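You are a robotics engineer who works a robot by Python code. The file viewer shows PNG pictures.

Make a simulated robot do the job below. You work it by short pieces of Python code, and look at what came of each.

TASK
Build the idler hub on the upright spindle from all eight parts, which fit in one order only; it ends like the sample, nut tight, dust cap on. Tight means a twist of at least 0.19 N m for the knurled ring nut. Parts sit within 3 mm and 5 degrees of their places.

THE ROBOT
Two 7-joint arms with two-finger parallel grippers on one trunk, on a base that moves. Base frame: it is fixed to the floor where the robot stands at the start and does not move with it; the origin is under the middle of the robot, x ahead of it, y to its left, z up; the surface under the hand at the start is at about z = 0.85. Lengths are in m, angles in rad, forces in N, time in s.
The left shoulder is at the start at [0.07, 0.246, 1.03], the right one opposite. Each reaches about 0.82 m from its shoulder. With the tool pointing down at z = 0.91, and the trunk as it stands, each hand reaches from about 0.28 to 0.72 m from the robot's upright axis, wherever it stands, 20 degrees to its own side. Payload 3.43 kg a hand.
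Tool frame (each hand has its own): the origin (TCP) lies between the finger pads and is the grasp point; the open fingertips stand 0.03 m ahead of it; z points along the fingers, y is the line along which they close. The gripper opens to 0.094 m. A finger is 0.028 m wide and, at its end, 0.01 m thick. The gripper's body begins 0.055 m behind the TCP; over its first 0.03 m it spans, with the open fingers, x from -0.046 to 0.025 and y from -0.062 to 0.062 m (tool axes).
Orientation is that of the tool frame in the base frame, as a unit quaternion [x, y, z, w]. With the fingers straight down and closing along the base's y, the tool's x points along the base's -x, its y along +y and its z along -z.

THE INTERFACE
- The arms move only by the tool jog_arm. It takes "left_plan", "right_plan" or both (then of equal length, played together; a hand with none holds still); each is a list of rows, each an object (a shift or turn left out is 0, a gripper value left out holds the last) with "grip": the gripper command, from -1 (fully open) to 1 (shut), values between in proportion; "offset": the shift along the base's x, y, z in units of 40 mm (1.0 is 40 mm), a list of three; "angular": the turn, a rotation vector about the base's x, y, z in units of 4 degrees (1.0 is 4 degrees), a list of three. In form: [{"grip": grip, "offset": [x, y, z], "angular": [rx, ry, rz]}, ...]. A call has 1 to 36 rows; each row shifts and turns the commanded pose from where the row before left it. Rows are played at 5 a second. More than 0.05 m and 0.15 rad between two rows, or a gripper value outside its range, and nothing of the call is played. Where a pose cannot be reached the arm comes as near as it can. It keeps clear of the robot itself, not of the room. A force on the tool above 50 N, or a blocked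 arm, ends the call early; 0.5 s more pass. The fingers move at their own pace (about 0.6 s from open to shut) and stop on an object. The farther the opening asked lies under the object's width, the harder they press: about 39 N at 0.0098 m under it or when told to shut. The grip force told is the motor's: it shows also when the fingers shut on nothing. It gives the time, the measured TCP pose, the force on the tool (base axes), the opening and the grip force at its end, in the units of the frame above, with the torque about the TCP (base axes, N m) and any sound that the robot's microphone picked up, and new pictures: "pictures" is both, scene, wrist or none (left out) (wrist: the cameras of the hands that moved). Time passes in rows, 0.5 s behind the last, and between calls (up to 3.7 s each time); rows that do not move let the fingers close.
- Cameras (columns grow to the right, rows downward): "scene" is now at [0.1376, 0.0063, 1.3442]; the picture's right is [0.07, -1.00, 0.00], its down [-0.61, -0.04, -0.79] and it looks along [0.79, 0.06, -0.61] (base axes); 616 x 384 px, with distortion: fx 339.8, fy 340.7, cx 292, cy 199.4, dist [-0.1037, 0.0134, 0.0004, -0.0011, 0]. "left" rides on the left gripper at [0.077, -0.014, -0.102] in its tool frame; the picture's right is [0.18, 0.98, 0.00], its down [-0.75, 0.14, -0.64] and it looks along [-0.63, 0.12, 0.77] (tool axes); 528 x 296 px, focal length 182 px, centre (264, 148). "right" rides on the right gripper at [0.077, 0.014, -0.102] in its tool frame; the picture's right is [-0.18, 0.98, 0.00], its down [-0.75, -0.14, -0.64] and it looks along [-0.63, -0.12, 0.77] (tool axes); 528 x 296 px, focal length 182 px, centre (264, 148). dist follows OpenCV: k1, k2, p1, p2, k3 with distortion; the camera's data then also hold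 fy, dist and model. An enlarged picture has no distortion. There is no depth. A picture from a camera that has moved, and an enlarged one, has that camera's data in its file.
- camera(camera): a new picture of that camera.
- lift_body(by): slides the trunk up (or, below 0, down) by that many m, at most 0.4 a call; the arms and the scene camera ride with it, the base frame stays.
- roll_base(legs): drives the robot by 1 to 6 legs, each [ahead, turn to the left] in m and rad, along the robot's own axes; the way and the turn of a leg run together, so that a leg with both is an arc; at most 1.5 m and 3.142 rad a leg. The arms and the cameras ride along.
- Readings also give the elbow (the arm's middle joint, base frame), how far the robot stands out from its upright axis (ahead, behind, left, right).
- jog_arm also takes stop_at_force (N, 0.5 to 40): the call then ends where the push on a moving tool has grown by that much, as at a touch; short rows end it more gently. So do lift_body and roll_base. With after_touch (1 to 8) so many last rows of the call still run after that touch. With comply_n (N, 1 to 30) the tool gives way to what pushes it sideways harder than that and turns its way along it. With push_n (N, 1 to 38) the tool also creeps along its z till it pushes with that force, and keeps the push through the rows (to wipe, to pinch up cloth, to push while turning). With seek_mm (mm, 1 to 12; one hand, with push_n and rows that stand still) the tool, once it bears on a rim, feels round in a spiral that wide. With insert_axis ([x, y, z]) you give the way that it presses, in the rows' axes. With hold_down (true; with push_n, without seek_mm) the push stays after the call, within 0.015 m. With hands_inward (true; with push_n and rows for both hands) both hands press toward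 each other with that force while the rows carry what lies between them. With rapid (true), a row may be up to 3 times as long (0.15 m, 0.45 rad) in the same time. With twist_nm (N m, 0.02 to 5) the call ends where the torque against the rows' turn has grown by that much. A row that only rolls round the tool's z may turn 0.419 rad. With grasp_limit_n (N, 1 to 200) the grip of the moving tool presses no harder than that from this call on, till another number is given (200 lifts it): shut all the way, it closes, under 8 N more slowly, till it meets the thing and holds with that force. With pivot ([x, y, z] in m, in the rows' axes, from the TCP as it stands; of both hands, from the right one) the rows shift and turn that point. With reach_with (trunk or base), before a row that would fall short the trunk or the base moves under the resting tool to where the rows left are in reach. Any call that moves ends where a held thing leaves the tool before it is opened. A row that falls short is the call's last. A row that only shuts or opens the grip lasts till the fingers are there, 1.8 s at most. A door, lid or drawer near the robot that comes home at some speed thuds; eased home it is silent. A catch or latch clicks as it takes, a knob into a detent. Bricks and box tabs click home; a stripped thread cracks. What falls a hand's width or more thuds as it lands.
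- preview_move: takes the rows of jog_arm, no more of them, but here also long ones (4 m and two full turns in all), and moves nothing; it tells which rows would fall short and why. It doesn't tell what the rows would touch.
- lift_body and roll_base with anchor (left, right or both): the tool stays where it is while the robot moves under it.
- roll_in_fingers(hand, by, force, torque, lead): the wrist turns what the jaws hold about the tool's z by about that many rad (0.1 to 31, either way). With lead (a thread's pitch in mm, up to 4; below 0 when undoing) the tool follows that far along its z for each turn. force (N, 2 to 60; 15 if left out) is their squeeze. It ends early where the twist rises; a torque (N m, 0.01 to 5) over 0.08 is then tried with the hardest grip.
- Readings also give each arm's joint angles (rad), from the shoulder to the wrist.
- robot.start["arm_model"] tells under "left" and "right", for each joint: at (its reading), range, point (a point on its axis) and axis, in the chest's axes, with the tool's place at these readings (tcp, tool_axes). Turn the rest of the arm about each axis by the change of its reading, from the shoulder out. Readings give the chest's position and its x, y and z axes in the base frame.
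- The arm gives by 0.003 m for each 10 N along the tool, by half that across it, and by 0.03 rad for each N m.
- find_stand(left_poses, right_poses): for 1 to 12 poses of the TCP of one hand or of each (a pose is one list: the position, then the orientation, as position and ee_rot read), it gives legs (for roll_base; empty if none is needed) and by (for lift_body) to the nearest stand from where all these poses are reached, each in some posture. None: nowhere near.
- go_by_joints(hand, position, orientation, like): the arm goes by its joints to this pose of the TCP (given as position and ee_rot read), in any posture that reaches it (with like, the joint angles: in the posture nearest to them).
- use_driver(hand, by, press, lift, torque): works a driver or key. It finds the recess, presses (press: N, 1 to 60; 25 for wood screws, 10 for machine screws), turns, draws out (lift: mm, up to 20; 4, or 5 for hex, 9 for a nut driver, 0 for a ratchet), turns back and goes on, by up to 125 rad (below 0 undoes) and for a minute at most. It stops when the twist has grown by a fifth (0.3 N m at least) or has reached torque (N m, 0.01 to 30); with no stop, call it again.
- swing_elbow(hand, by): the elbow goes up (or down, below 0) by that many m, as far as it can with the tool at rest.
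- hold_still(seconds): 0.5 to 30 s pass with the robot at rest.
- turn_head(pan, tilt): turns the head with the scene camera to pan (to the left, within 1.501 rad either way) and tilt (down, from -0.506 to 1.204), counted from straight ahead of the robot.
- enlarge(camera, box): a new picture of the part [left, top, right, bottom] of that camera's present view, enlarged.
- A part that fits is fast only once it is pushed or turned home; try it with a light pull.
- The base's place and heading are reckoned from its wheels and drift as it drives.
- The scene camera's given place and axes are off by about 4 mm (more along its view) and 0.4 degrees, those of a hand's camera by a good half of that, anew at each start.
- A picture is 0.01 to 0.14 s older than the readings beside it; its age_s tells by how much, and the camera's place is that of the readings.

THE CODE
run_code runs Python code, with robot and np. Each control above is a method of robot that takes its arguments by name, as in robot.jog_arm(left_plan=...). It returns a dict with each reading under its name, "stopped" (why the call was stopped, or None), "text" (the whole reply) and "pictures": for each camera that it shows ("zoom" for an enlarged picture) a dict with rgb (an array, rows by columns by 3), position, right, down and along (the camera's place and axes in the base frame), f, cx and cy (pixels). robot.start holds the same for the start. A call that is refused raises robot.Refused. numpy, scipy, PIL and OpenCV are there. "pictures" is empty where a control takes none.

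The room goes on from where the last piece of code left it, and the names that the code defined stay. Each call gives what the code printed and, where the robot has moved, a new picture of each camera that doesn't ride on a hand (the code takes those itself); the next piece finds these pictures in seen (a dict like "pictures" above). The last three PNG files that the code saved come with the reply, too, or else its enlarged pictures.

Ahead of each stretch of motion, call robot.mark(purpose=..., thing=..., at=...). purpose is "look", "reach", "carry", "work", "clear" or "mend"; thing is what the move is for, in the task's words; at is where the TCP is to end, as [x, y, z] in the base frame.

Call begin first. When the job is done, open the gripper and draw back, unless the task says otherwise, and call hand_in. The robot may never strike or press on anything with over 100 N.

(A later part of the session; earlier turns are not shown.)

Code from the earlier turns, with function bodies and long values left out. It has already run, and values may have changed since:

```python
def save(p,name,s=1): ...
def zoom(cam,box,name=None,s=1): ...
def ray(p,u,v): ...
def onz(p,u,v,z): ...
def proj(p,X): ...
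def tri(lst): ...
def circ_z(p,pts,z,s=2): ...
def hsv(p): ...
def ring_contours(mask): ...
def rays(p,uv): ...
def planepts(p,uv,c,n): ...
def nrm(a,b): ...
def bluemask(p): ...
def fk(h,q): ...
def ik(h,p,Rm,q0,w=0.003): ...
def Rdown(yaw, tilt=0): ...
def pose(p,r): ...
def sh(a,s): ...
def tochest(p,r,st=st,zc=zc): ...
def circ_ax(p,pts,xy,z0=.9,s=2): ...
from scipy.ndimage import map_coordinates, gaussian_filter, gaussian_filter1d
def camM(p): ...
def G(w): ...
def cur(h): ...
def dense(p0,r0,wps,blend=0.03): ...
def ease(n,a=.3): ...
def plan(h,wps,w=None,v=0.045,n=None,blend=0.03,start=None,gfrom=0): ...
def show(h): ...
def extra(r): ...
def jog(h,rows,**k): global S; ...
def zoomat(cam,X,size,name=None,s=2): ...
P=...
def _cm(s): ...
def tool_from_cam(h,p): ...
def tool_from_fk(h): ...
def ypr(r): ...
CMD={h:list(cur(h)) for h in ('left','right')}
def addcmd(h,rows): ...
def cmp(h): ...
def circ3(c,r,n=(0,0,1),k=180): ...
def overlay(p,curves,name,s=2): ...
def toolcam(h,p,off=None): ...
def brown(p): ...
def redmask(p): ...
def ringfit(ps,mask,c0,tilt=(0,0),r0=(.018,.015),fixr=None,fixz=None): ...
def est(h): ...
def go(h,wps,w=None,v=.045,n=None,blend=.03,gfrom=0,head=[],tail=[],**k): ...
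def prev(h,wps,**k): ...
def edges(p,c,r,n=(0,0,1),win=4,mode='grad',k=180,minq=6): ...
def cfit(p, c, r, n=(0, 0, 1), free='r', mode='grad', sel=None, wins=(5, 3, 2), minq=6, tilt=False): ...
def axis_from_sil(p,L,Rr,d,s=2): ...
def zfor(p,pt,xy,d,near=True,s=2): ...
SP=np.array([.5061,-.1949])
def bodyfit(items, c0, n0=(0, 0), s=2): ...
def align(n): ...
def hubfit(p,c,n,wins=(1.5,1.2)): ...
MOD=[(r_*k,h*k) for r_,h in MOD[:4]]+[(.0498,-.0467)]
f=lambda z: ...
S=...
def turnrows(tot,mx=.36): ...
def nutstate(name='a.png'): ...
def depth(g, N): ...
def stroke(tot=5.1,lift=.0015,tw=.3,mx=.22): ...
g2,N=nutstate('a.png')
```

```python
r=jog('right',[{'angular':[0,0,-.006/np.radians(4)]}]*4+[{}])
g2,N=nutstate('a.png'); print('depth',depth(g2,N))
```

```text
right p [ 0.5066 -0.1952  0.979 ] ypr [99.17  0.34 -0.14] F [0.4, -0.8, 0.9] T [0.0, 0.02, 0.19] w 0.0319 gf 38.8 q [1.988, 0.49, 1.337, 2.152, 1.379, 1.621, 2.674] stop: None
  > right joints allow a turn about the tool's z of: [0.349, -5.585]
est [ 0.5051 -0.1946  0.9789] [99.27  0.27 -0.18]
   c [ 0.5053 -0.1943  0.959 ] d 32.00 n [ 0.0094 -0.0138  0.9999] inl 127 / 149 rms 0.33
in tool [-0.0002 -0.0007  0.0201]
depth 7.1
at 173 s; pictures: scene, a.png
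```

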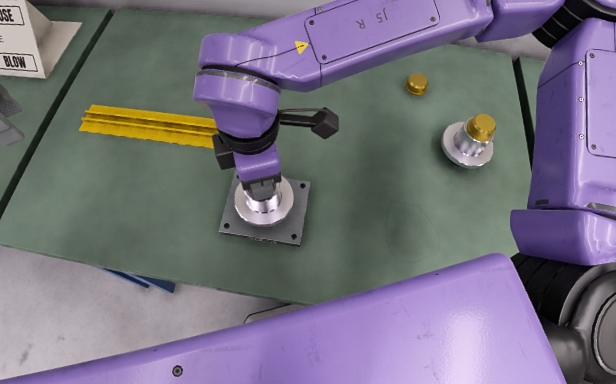

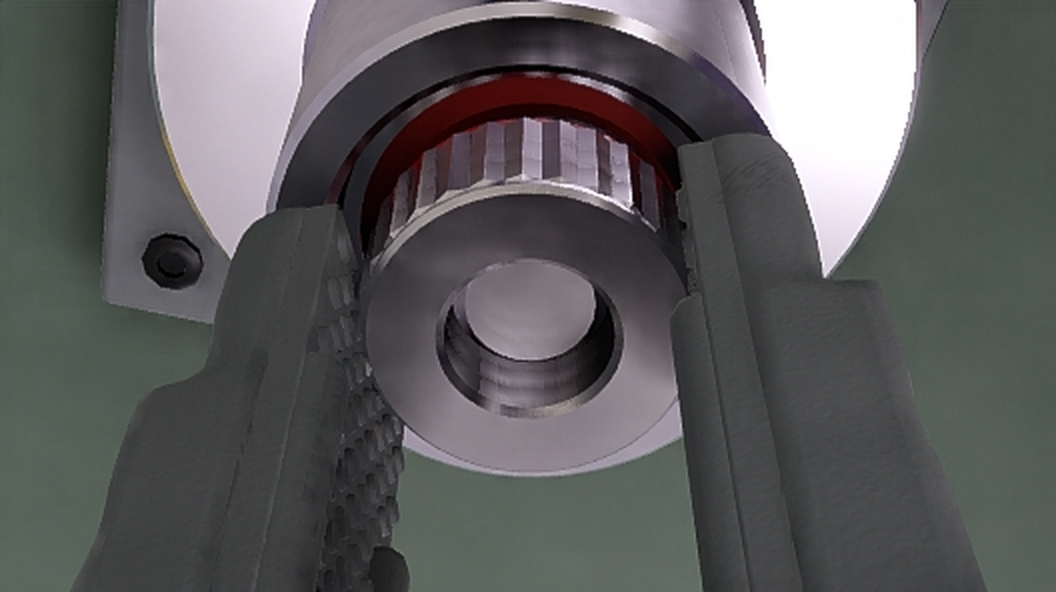

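```python
r=jog('right',[{'angular':[0,0,-.005/np.radians(4)]}]*2+[{}])
if S['right_torque'][2]>.28:
    robot.mark(purpose='clear',thing='knurled ring nut',at=[.506,-.195,1.03])
    jog('right',[{'grip':G(.062)}])
    a,b=est('right'); CMD['right']=[a,b]
    wp=[(a+[0,0,.035],Rdown(110)),([.58,-.27,1.03],Rdown(175)),([.68,-.40,1.03],Rdown(240)),([.754,-.532,1.0],Rdown(295)),([.754,-.532,.955],Rdown(300))]
    if prev('right',wp):
        robot.mark(purpose='reach',thing='dust cap',at=[.754,-.532,.895])
        go('right',wp,blend=.02)
        g=zoomat('right',P['cap'],.07,'a.png')
        zz=zoomat('scene',[.508,-.192,.945],.06,'c.png')
```

```text
right p [ 0.5066 -0.1952  0.979 ] ypr [98.92  0.26 -0.22] F [-0.1, -0.5, -0.1] T [0.0, 0.0, 0.38] w 0.0319 gf 38.7 q [1.986, 0.49, 1.339, 2.152, 1.377, 1.621, 2.681] stop: None
  > right joints allow a turn about the tool's z of: [0.349, -5.585]
right p [ 0.5068 -0.1951  0.9789] ypr [98.27  0.35 -0.3 ] F [-0.1, 0.3, -0.8] T [0.01, 0.0, 0.01] w 0.0618 gf 0.1 q [1.986, 0.49, 1.339, 2.15, 1.377, 1.621, 2.69] stop: None
  > left_mean force: [-0.07, 0.3, -0.05]
  > right_mean force: [-0.09, 0.1, 0.08]
  > right joints allow a turn about the tool's z of: [0.349, -5.585]
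30 every row is in reach
right p [ 0.754  -0.533   0.9546] ypr [-60.16   0.11   0.2 ] F [-0.5, -0.1, 0.0] T [0.04, 0.02, -0.01] w 0.0618 gf 0.0 q [2.175, 1.056, 0.805, 1.541, 1.382, 1.627, -2.073] stop: None
  > right joints allow a turn about the tool's z of: [5.061, -0.873]
  est [ 0.7545 -0.5324  0.9547] [-60.12   0.07   0.17] cmd [ 0.754 -0.532  0.955] [-60.   0.   0.]
at 181 s; pictures: scene, a.png, c.png
```

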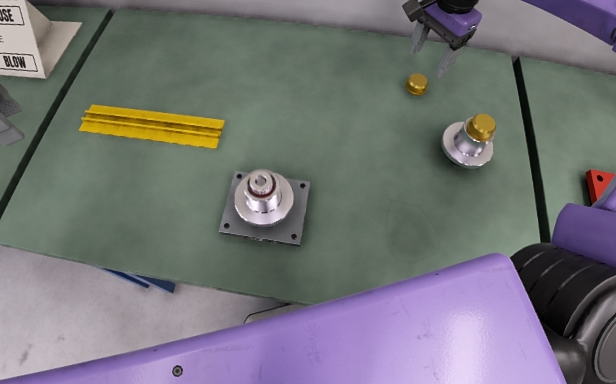

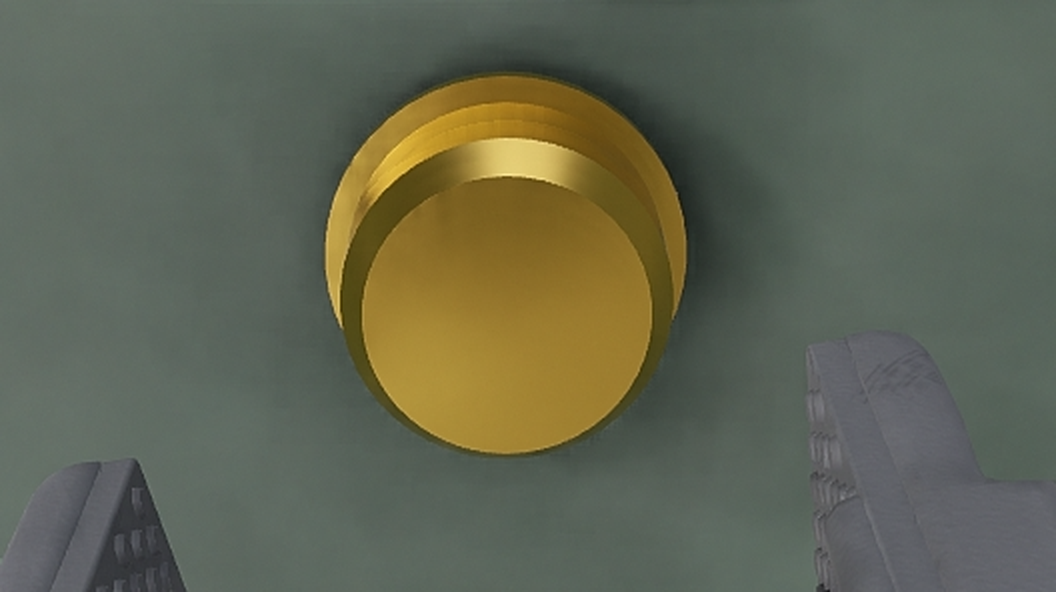

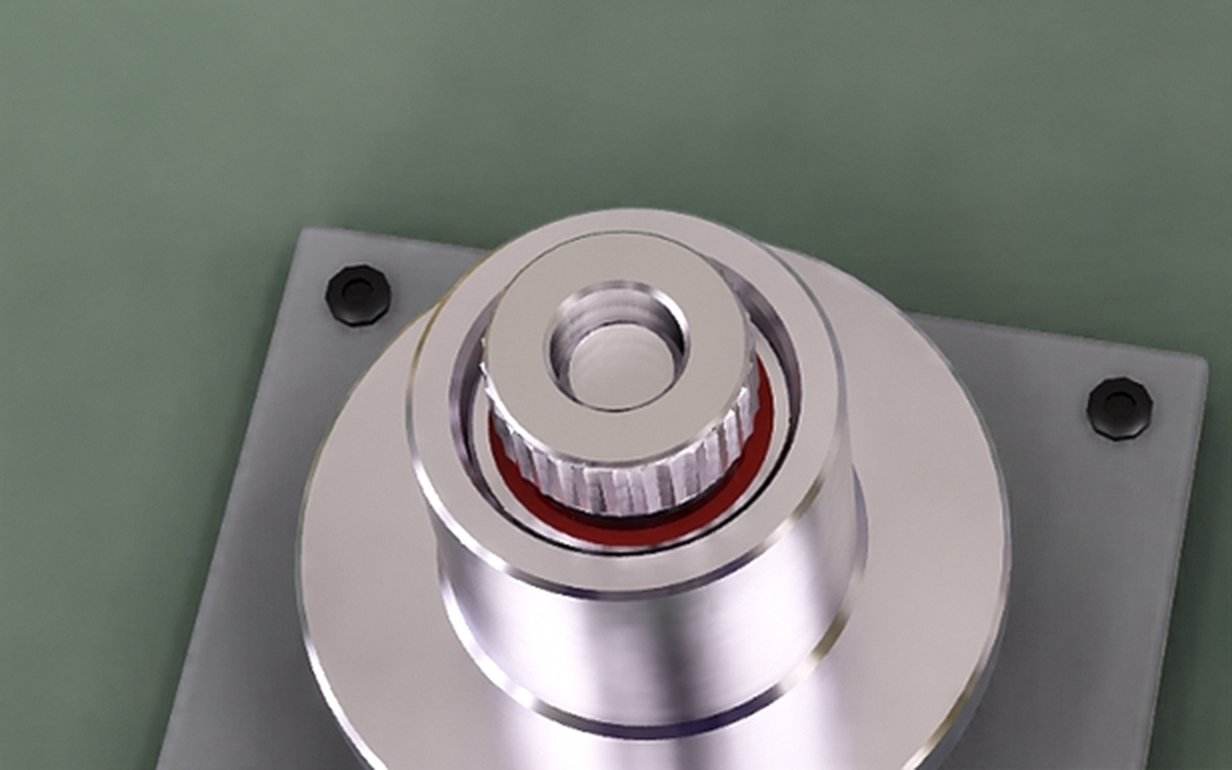

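```python
print('nut top',circ_ax(zz,[(543,345),(691,345),(617,279),(617,411)],np.array([.5063,-.1924]),.96),'hub',circ_ax(zz,[(449,399),(801,399),(625,556)],np.array([.5063,-.1924]),.945))
tc,tr=tool_from_cam('right',g); print(tc)
for z in (.872,.875,.878):
    c=circ_z(g,[(361,313),(653,313),(507,176),(507,453)],z); A=cfit(g,[*c[:2],z],c[2],wins=(1.5,1.2),minq=3)
    print('  body',circ_ax(g,[(340,300),(674,300),(507,137)],A[0][:2],z-.003),'flange',circ_ax(g,[(325,255),(688,255),(507,75)],A[0][:2],z-.02),'foot',zfor(g,(507,101),A[0][:2],.042),tr.inv().apply(A[0]-tc))
```

```text
nut top [0.9602 0.0183 0.0001] hub [0.9463 0.0446 0.0005]
[ 0.7543 -0.5325  0.9546]
   c [ 0.7569 -0.5343  0.872 ] d 36.53 n [0. 0. 1.] inl 178 / 179 rms 0.16
  body [0.8676 0.0428 0.0003] flange [0.8536 0.049  0.0007] foot 0.8522 [-0.0029  0.0011  0.0826]
   c [ 0.7564 -0.533   0.875 ] d 35.94 n [0. 0. 1.] inl 178 / 179 rms 0.16
  body [0.8707 0.0421 0.0003] flange [0.8569 0.0482 0.0007] foot 0.8567 [-0.0016  0.0014  0.0796]
   c [ 0.7559 -0.5318  0.878 ] d 35.34 n [0. 0. 1.] inl 178 / 179 rms 0.16
  body [0.8737 0.0414 0.0003] flange [0.8602 0.0474 0.0007] foot 0.8612 [-0.0003  0.0016  0.0766]
at 181 s; pictures: none, as the robot has not moved
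```

```python
tgt=CMD['right'][0]+CMD['right'][1].apply([-.0018,.002,.0652])
go('right',[(tgt+[0,0,.03],),(tgt,)],v=.02,blend=.012)
a,b=est('right'); g=zoomat('right',a+[0,0,-.018],.07); q=toolcam('right',g)
A=cfit(q,[.0002,-.0006,.0145],.018,free='z',mode='down',wins=(8,5,2,1.5),minq=3)
nE=len(edges(q,A[0],A[1],win=1.5,minq=3)[0]); print(nE)
if nE>100 and np.linalg.norm(A[0]-[.0002,-.0006,.0145])<.004:
    jog('right',[{'grip':1}])
    wp=[(tgt+[0,0,.09],),([.66,-.38,1.025],),([.5056,-.1947,1.025],Rdown(-35)),([.5056,-.1947,1.004],)]
    if .038<S['right_width']<.044 and prev('right',wp):
        robot.mark(purpose='carry',thing='dust cap',at=[*map(float,SP),.98])
        go('right',wp,blend=.02,v=.04)
        a,b=est('right')
        g2=zoomat('right',a+[0,0,-.04],.085,'a.png')
        tc,tr=tool_from_cam('right',g2); print(tc)
        C=cfit(g2,tc+tr.apply([A[0][0],-.0006,A[0][2]]),.018,free='z',mode='grad',wins=(3,2,1.5),tilt=True,minq=3); print(tr.inv().apply(C[0]-tc))
        zz=zoomat('scene',[.51,-.19,.96],.07,'c.png')
else: save(g,'a.png',2)
```

```text
right p [ 0.7583 -0.5333  0.8906] ypr [-60.16   0.06   0.1 ] F [0.1, -0.7, 0.1] T [0.02, 0.01, 0.02] w 0.0618 gf 0.0 q [2.025, 1.04, 0.81, 1.513, 1.412, 1.457, -2.007] stop: None
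  > right joints allow a turn about the tool's z of: [5.061, -0.873]
  est [ 0.7576 -0.5329  0.8902] [-60.1    0.12   0.12] cmd [ 0.7566 -0.5326  0.8898] [-60.   0.   0.]
   c [ 0.0004 -0.0005  0.0149] d 36.00 n [0. 0. 1.] inl 129 / 129 rms 0.17
179
right p [ 0.758  -0.5333  0.8903] ypr [-60.16   0.21   0.14] F [-0.4, 0.5, 1.1] T [0.0, 0.02, -0.02] w 0.0407 gf 39.5 q [2.023, 1.042, 0.81, 1.515, 1.412, 1.456, -2.007] stop: None
  > left_mean force: [0.01, -0.2, -0.08]
  > right_mean force: [0.0, -0.09, 0.44]
  > right joints allow a turn about the tool's z of: [5.061, -0.873]
15 every row is in reach
right p [ 0.5053 -0.1941  1.0039] ypr [-35.38   0.4    0.11] F [0.2, 0.7, -1.0] T [-0.01, 0.03, 0.02] w 0.0407 gf 39.1 q [2.157, 0.478, 1.264, 2.14, 1.562, 1.536, -1.293] stop: None
  > right joints allow a turn about the tool's z of: [4.363, -1.571]
  est [ 0.5059 -0.1952  1.0034] [-35.31   0.24   0.12] cmd [ 0.5056 -0.1947  1.004 ] [-35.   0.   0.]
[ 0.5065 -0.1961  1.0031]
   c [ 0.506  -0.1966  0.9886] d 36.00 n [-0.0008 -0.0053  1.    ] inl 177 / 178 rms 0.19
[ 0.0001 -0.0007  0.0146]
at 187 s; pictures: scene, a.png, c.png
```

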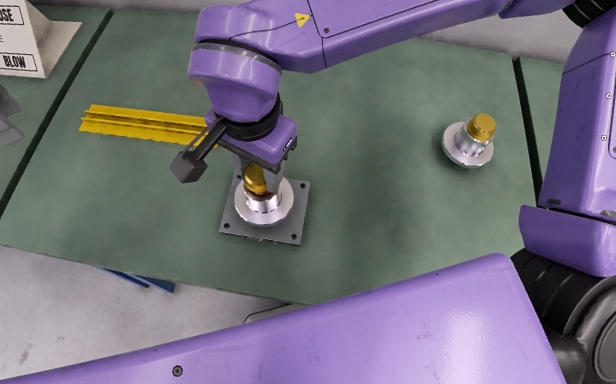

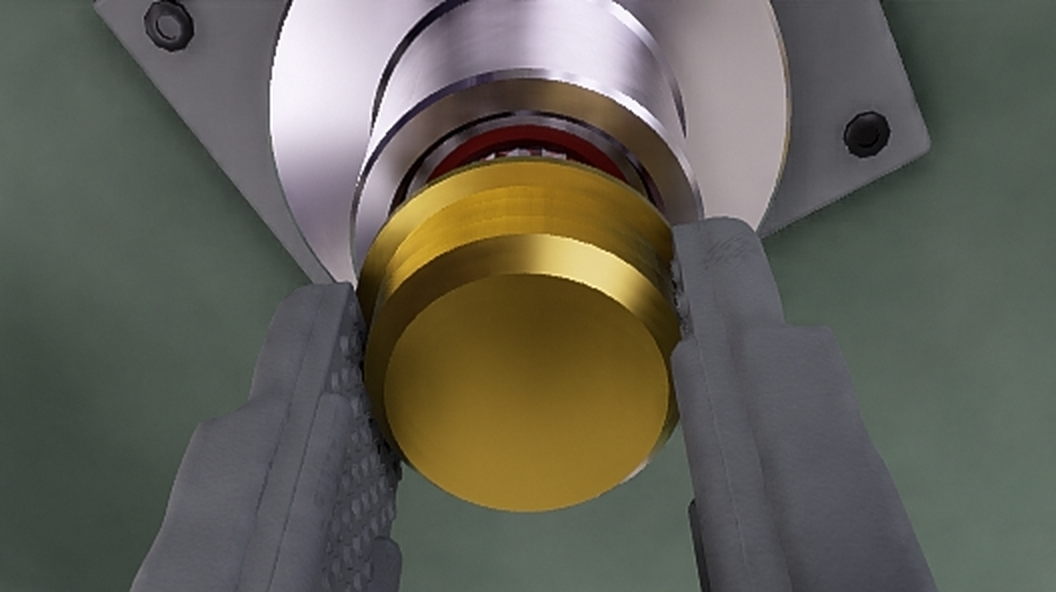

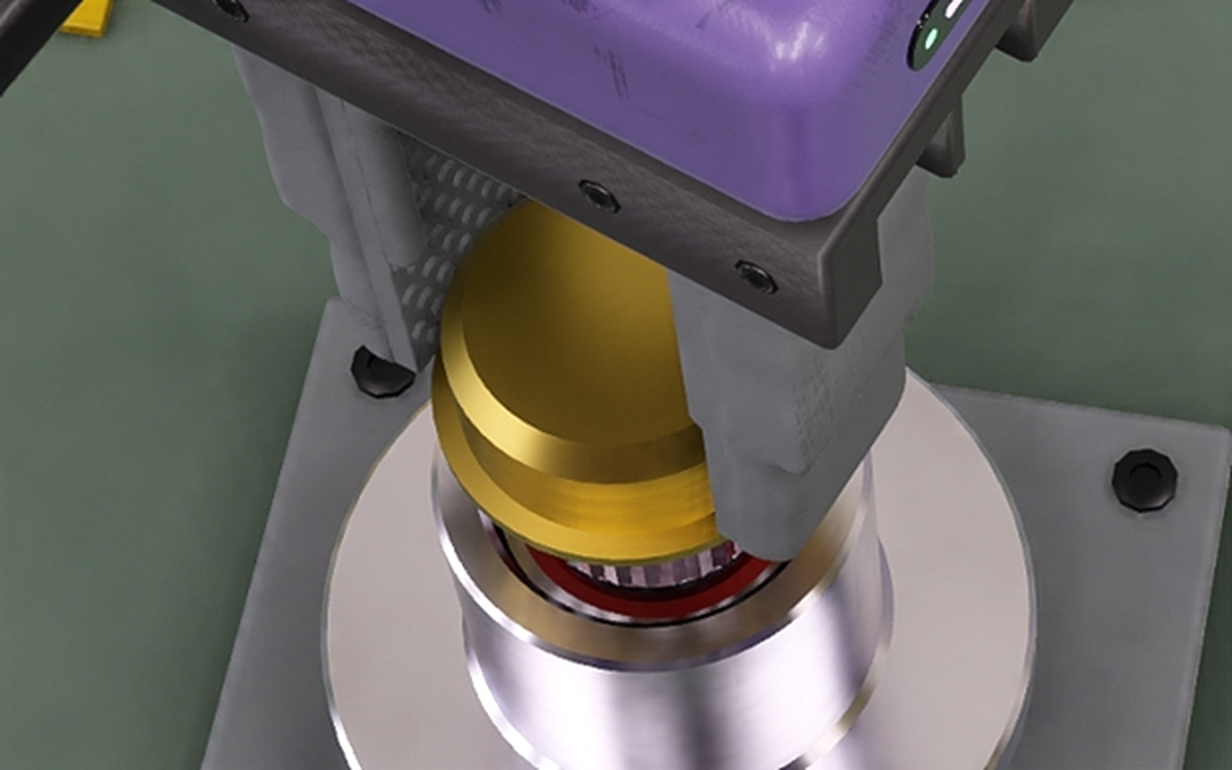

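```python
g3=zoomat('right',[*SP,.925],.11)
c,n,e=bodyfit([(g2,[(527,78),(357,225),(697,205)],*MOD[1]),(g2,[(527,111)],*MOD[0]),(g2,[(267,110),(792,110),(315,283),(762,235)],*MOD[4])],[.506,-.196,.944]); print(c,n,e)
for z in (.9435,.945): print(z,circ_z(g2,[(527,78),(357,225),(697,205)],z),circ_z(g2,[(527,67),(349,225),(703,205)],z-.001))
H=cfit(g3,[*c[:2],.9445],MOD[1][0],wins=(2,1.5),sel=lambda E:E[:,1]<proj(g3,[*c[:2],.9445])[0,1]*2-10)
print('scene cap',cfit(zz,[*circ_z(zz,[(462,315),(610,446),(690,425),(530,203)],.9896)[:2],.9896],.018,wins=(2,1.5),sel=lambda E:(E[:,0]<680)&(E[:,1]>E[:,0]*.47-20)))
print('scene hub',circ_z(zz,[(441,475),(645,661),(520,617),(790,605),(864,480)],.946))
overlay(g3,[circ3(*H,k=60)],'a.png')
```

```text
[ 0.5079 -0.1978  0.9444] [-0.044   0.0569  0.9974] 0.258651968232735
0.9435 [ 0.5075 -0.1976  0.0273] [ 0.5073 -0.1976  0.0284]
0.945 [ 0.507 -0.197  0.027] [ 0.5068 -0.1971  0.0281]
   c [ 0.5071 -0.1974  0.9445] d 54.35 n [0. 0. 1.] inl 83 / 83 rms 0.16
   c [ 0.5052 -0.1914  0.9896] d 35.82 n [0. 0. 1.] inl 47 / 47 rms 0.15
scene cap (array([ 0.5052, -0.1914,  0.9896]), np.float64(0.017908489891900102), array([0., 0., 1.]))
scene hub [ 0.5067 -0.1923  0.0268]
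at 187 s; pictures: a.png
```

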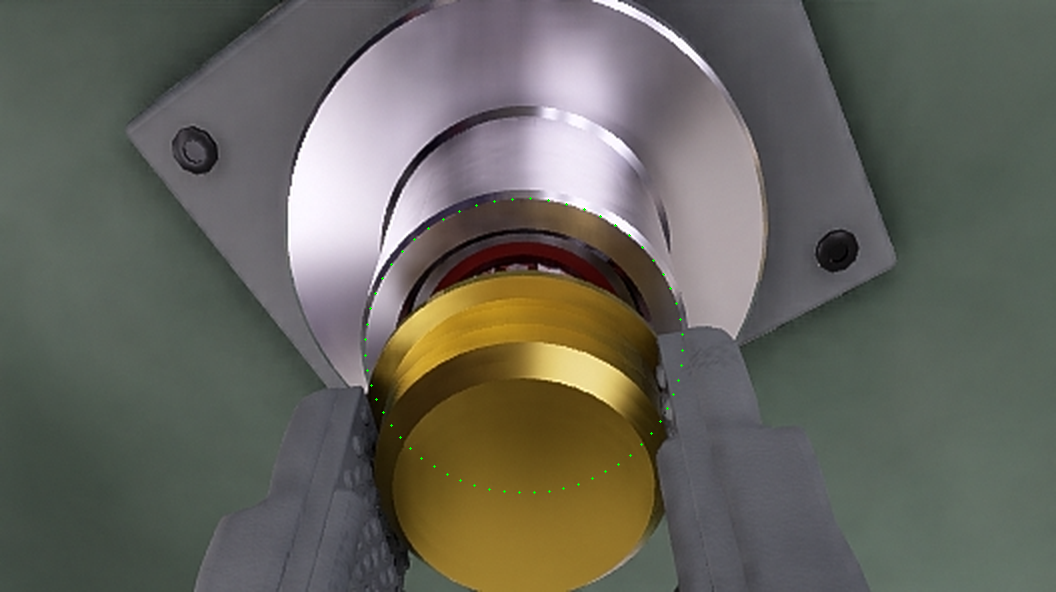

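```python
c1=CMD['right'][0]+[.0011,-.0008,0]
go('right',[(c1-[0,0,.003],),(c1-[0,0,.029],)],v=.0035,blend=.001,stop_at_force=8)
def capstate():
    a,b=est('right'); print('est',a,ypr(b))
    g2=zoomat('right',a+[0,0,-.03],.07,'a.png')
    tc,tr=tool_from_cam('right',g2)
    C=cfit(g2,tc+tr.apply([.0001,-.0007,.0146]),.018,free='z',mode='grad',wins=(5,3,2,1.5),tilt=True,minq=3); print(tr.inv().apply(C[0]-tc))
    zz=zoomat('scene',[.51,-.19,.955],.07,'c.png')
    return g2,C,zz
g2,C,zz=capstate()
```

```text
right p [ 0.5069 -0.1961  0.9812] ypr [-35.38   0.25   0.04] F [-0.2, 0.0, 1.1] T [0.03, -0.03, 0.0] w 0.0407 gf 39.3 q [2.121, 0.469, 1.232, 2.152, 1.524, 1.491, -1.258] stop: stopped in row 11 (right hand): the force on the tool changed by as much as was asked; the commanded pose now lies on the row's line, as far along as the tool got
  > right joints allow a turn about the tool's z of: [4.189, -1.745]
  > stopped in row 11 (right hand): the force on the tool changed by as much as was asked; the commanded pose now lies on the row's line, as far along as the tool got
  est [ 0.5065 -0.1962  0.9817] [-35.3    0.19   0.05] cmd [ 0.5067 -0.1955  0.975 ] [-35.   0.   0.]
  (cmd uncertain)
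est [ 0.5065 -0.1962  0.9817] [-35.3    0.19   0.05]
   c [ 0.506  -0.1975  0.9673] d 36.00 n [ 0.0007 -0.0027  1.    ] inl 174 / 176 rms 0.18
[ 0.0001 -0.0007  0.0146]
at 190 s; pictures: scene, a.png, c.png
```

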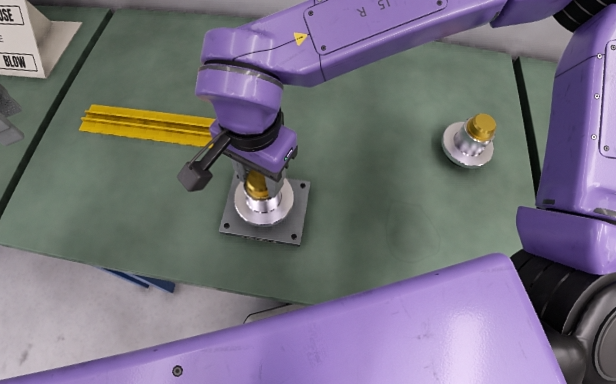

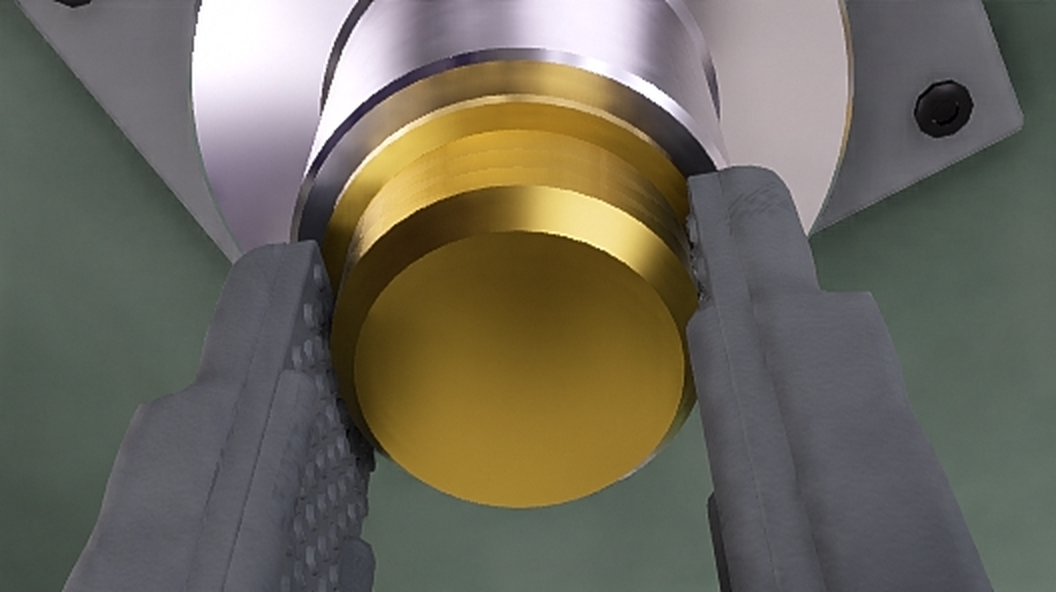

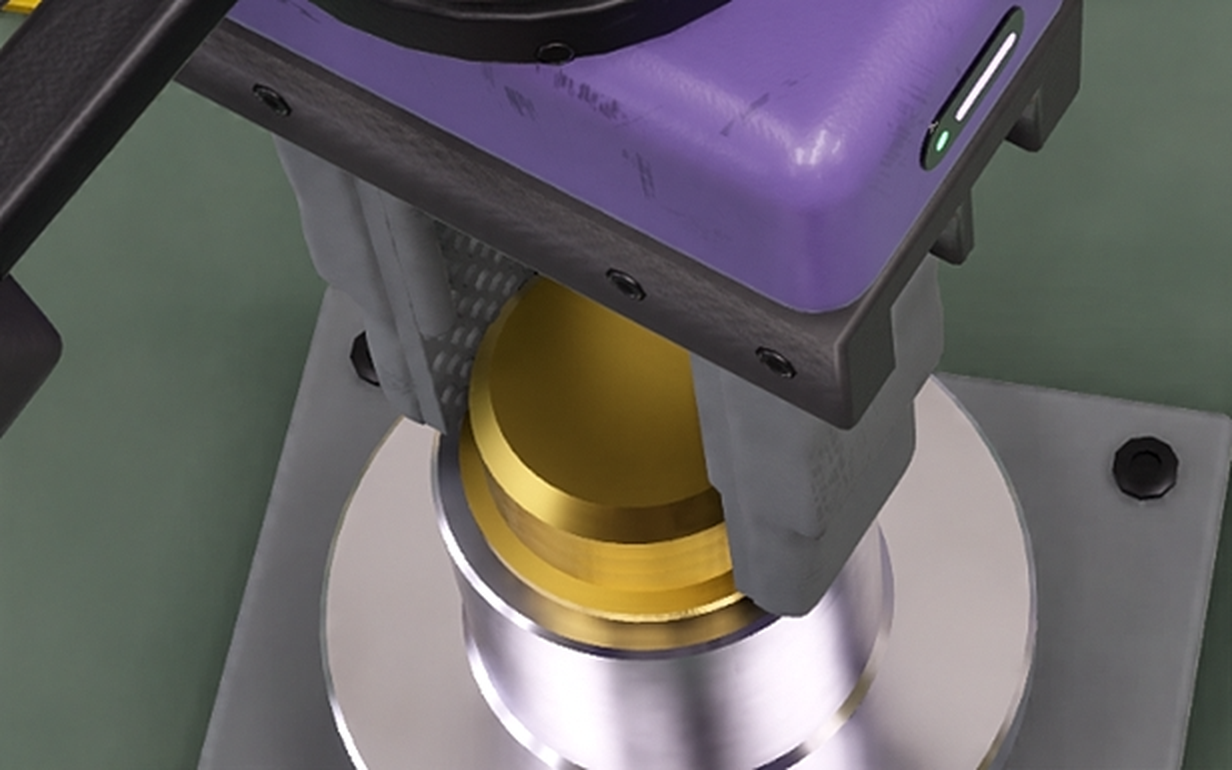

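```python
robot.mark(purpose='work',thing='dust cap',at=[.5065,-.196,.979])
r=jog('right',[{}]*10,push_n=32)
g2,C,zz=capstate()
```

```text
right p [ 0.5072 -0.1965  0.977 ] ypr [-35.28  -0.07   0.14] F [-0.1, -1.9, 30.6] T [-0.09, 0.21, 0.02] w 0.0407 gf 39.6 q [2.114, 0.464, 1.223, 2.15, 1.513, 1.484, -1.253] stop: None
  > left_mean force: [0.06, -0.09, -0.06]
  > right_mean force: [-0.49, -0.98, 24.57]
  > right joints allow a turn about the tool's z of: [4.189, -1.745]
  > heard: snap
est [ 0.5069 -0.1954  0.9771] [-35.24  -0.09   0.13]
   c [ 0.5057 -0.1955  0.9655] d 36.00 n [-0.0025 -0.0059  1.    ] inl 173 / 177 rms 0.18
[ 0.     -0.0007  0.0119]
at 192 s; pictures: scene, a.png, c.png
```

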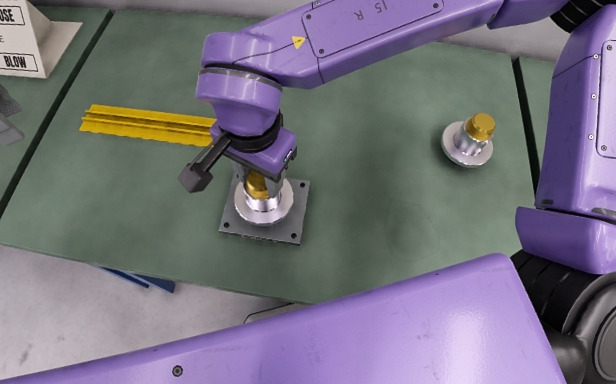

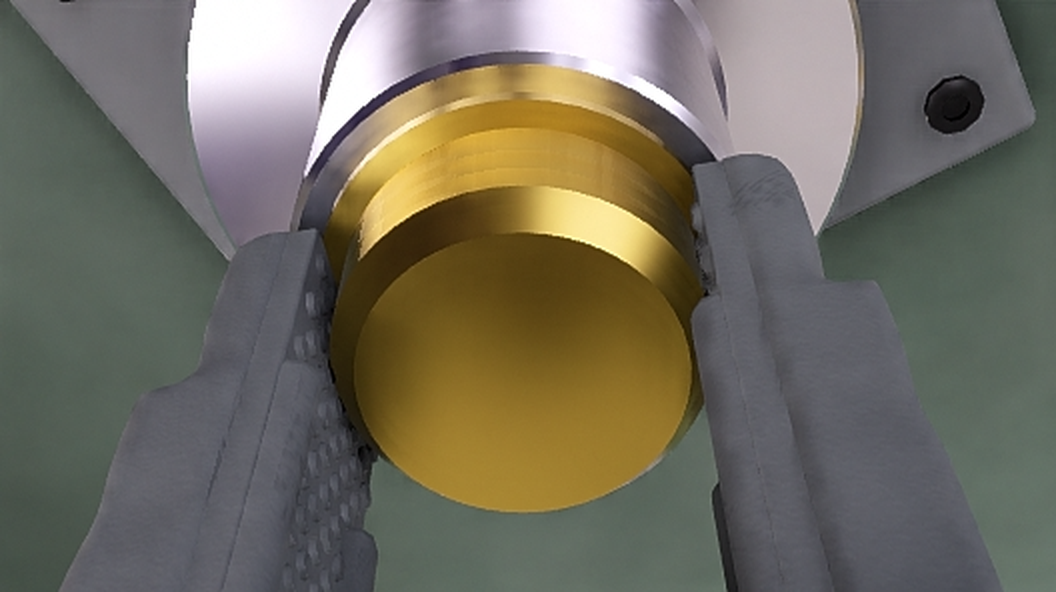

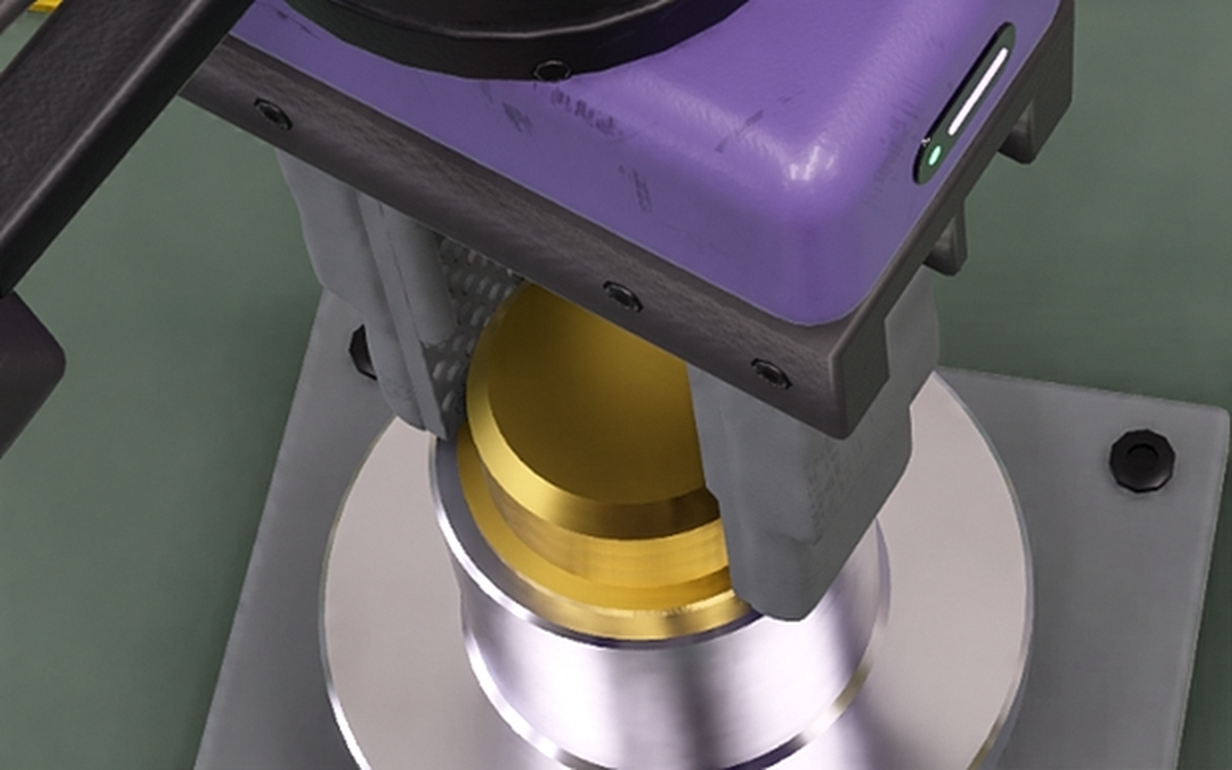

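```python
r=jog('right',[{'offset':[0,0,.0005/.04]}]*3+[{},{}],stop_at_force=4)
print(est('right')[0])
```

```text
right p [ 0.5074 -0.1965  0.9771] ypr [-35.28   0.     0.  ] F [-2.1, 0.1, -1.9] T [0.09, 0.03, 0.0] w 0.0407 gf 39.0 q [2.115, 0.464, 1.227, 2.152, 1.517, 1.487, -1.251] stop: stopped in row 2 (right hand): the force on the tool changed by as much as was asked; the commanded pose now lies on the row's line, as far along as the tool got
  > right joints allow a turn about the tool's z of: [4.189, -1.745]
  > stopped in row 2 (right hand): the force on the tool changed by as much as was asked; the commanded pose now lies on the row's line, as far along as the tool got
[ 0.5067 -0.195   0.9776]
at 193 s; pictures: scene
```

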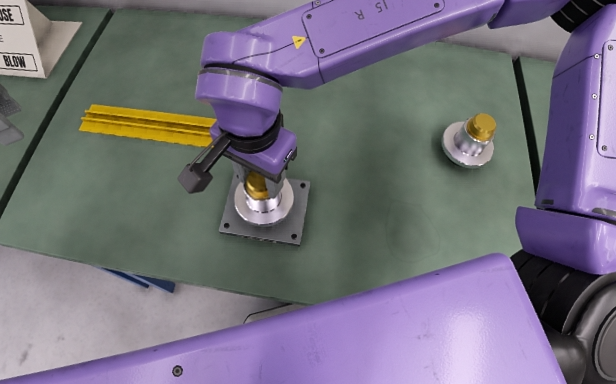

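```python
r=jog('right',[{'offset':[0,0,.0005/.04]}]*2+[{},{},{}])
g2,C,zz=capstate()
```

```text
right p [ 0.5074 -0.1966  0.977 ] ypr [-35.28   0.03   0.11] F [-0.4, 1.8, -3.9] T [0.1, 0.05, 0.04] w 0.0407 gf 39.0 q [2.117, 0.468, 1.225, 2.157, 1.515, 1.484, -1.25] stop: None
  > left_mean force: [0.2, -0.21, -0.23]
  > right_mean force: [-1.49, 1.69, -3.31]
  > right joints allow a turn about the tool's z of: [4.189, -1.745]
est [ 0.5067 -0.1954  0.9775] [-35.24  -0.02   0.07]
   c [ 0.5064 -0.1948  0.9655] d 36.00 n [-0.0013 -0.0033  1.    ] inl 174 / 178 rms 0.18
[ 0.     -0.0007  0.012 ]
at 194 s; pictures: scene, a.png, c.png
```

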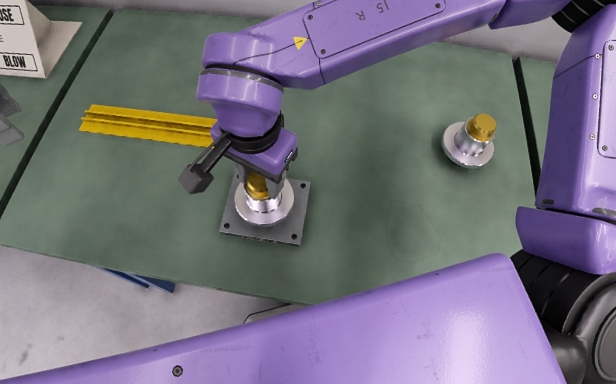

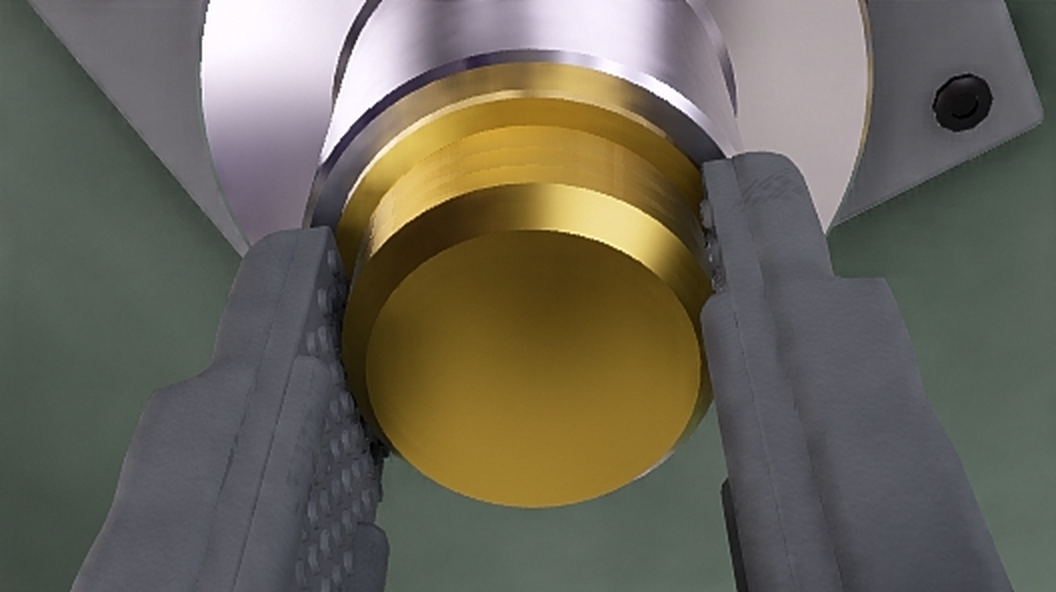

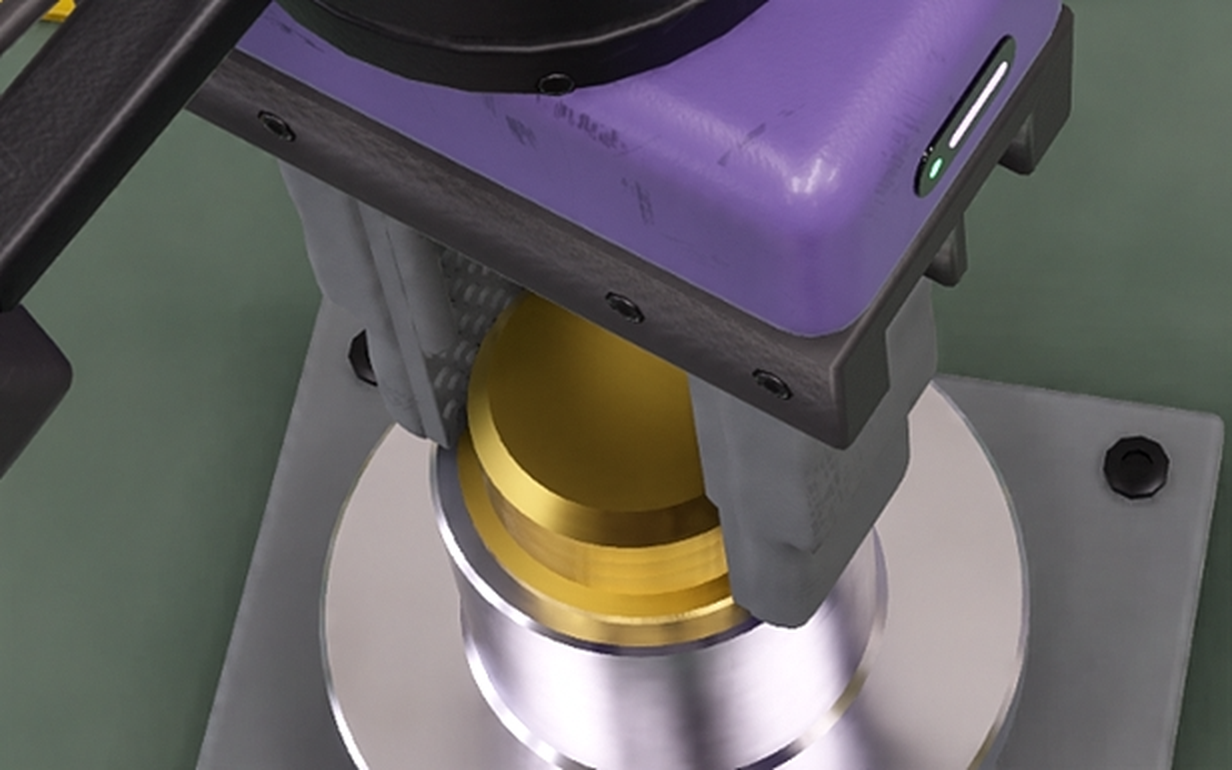

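```python
robot.mark(purpose='clear',thing='dust cap',at=[.58,-.36,1.12])
jog('right',[{'grip':G(.07)}])
a,b=est('right'); CMD['right']=[a,b]
wp=[(a+[0,0,.06],),([.58,-.36,1.12],)]
if prev('right',wp):
    go('right',wp,blend=.02)
    zz=zoomat('scene',[.508,-.192,.925],.125,'a.png')
    zsm=zoomat('scene',[.594,-.584,.91],.125,'b.png')
    C=cfit(zz,[.5063,-.1924,.9665],.018,wins=(4,2,1.5),tilt=True,minq=3)
```

```text
right p [ 0.5053 -0.1954  0.9785] ypr [-35.28   0.03   0.11] F [-0.2, -0.2, -0.1] T [-0.01, 0.01, 0.03] w 0.0697 gf 0.0 q [2.117, 0.468, 1.225, 2.157, 1.515, 1.485, -1.25] stop: None
  > left_mean force: [0.54, 0.05, -0.05]
  > right_mean force: [0.08, -0.29, -0.71]
  > right joints allow a turn about the tool's z of: [4.189, -1.745]
9 every row is in reach
right p [ 0.5815 -0.3595  1.1205] ypr [-35.28  -0.07   0.14] F [0.1, -1.0, -0.8] T [0.01, -0.01, 0.03] w 0.0697 gf 0.1 q [2.517, 0.974, 1.094, 2.075, 1.501, 2.004, -2.032] stop: None
  > right joints allow a turn about the tool's z of: [5.061, -0.873]
  est [ 0.5809 -0.3593  1.1205] [-35.24   0.     0.17] cmd [ 0.58 -0.36  1.12] [-35.26  -0.05   0.07]
   c [ 0.5062 -0.1922  0.9665] d 35.90 n [-0.0051  0.0018  1.    ] inl 179 / 179 rms 0.13
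at 198 s; pictures: scene, a.png, b.png
```

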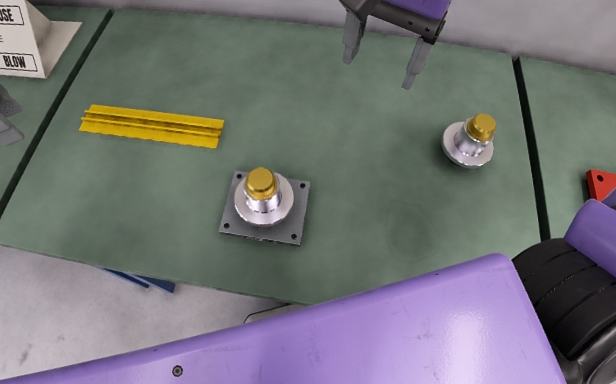

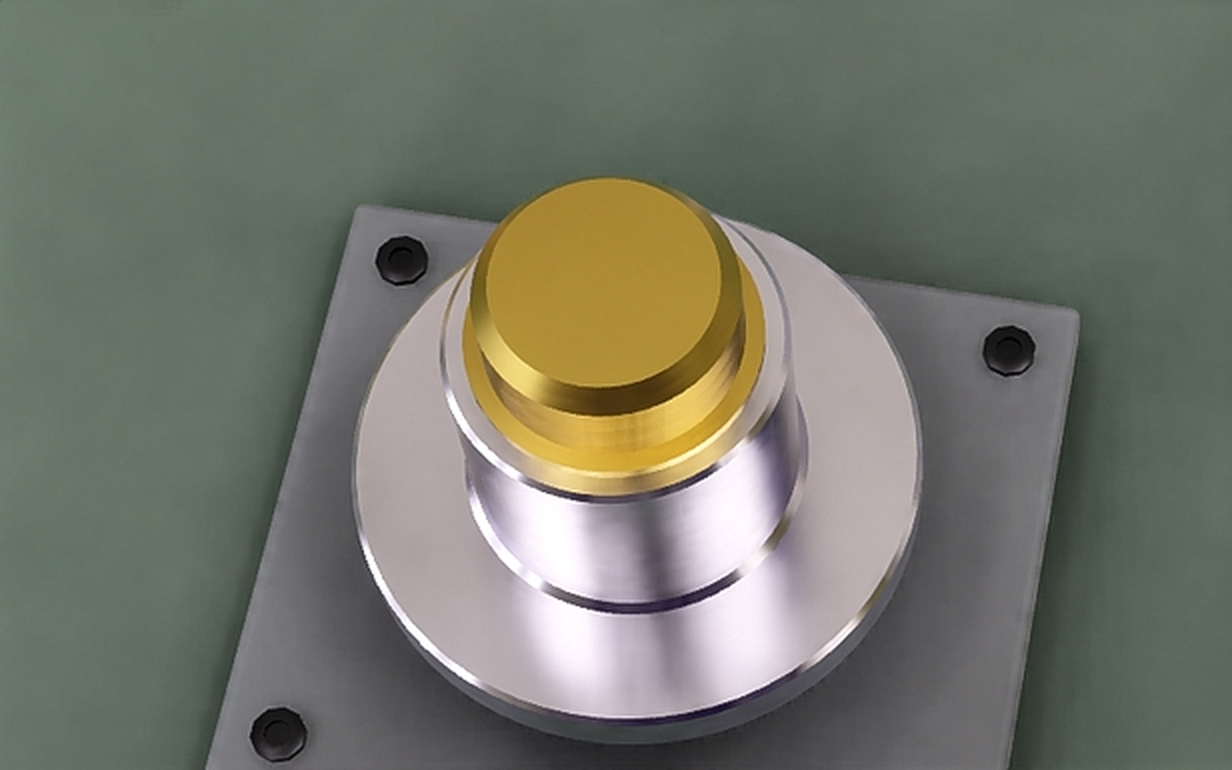

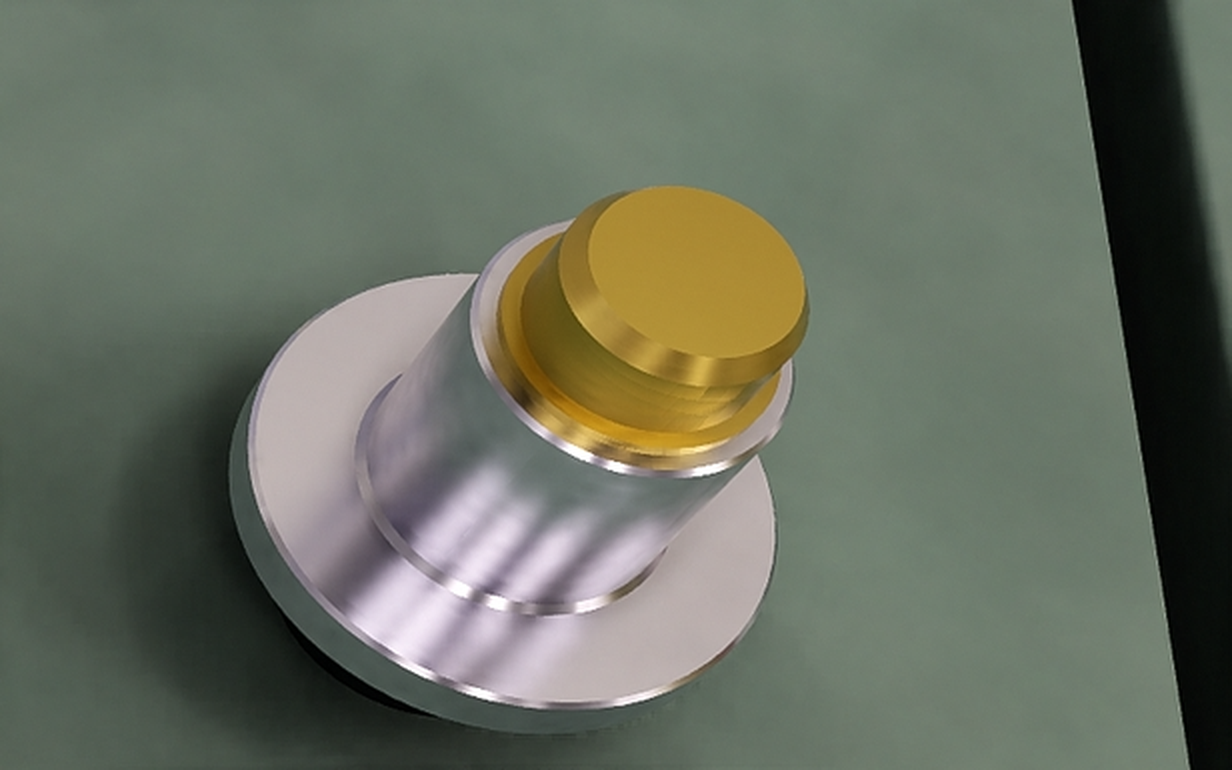

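Request:
hand_in()

```text
Handed in.
```

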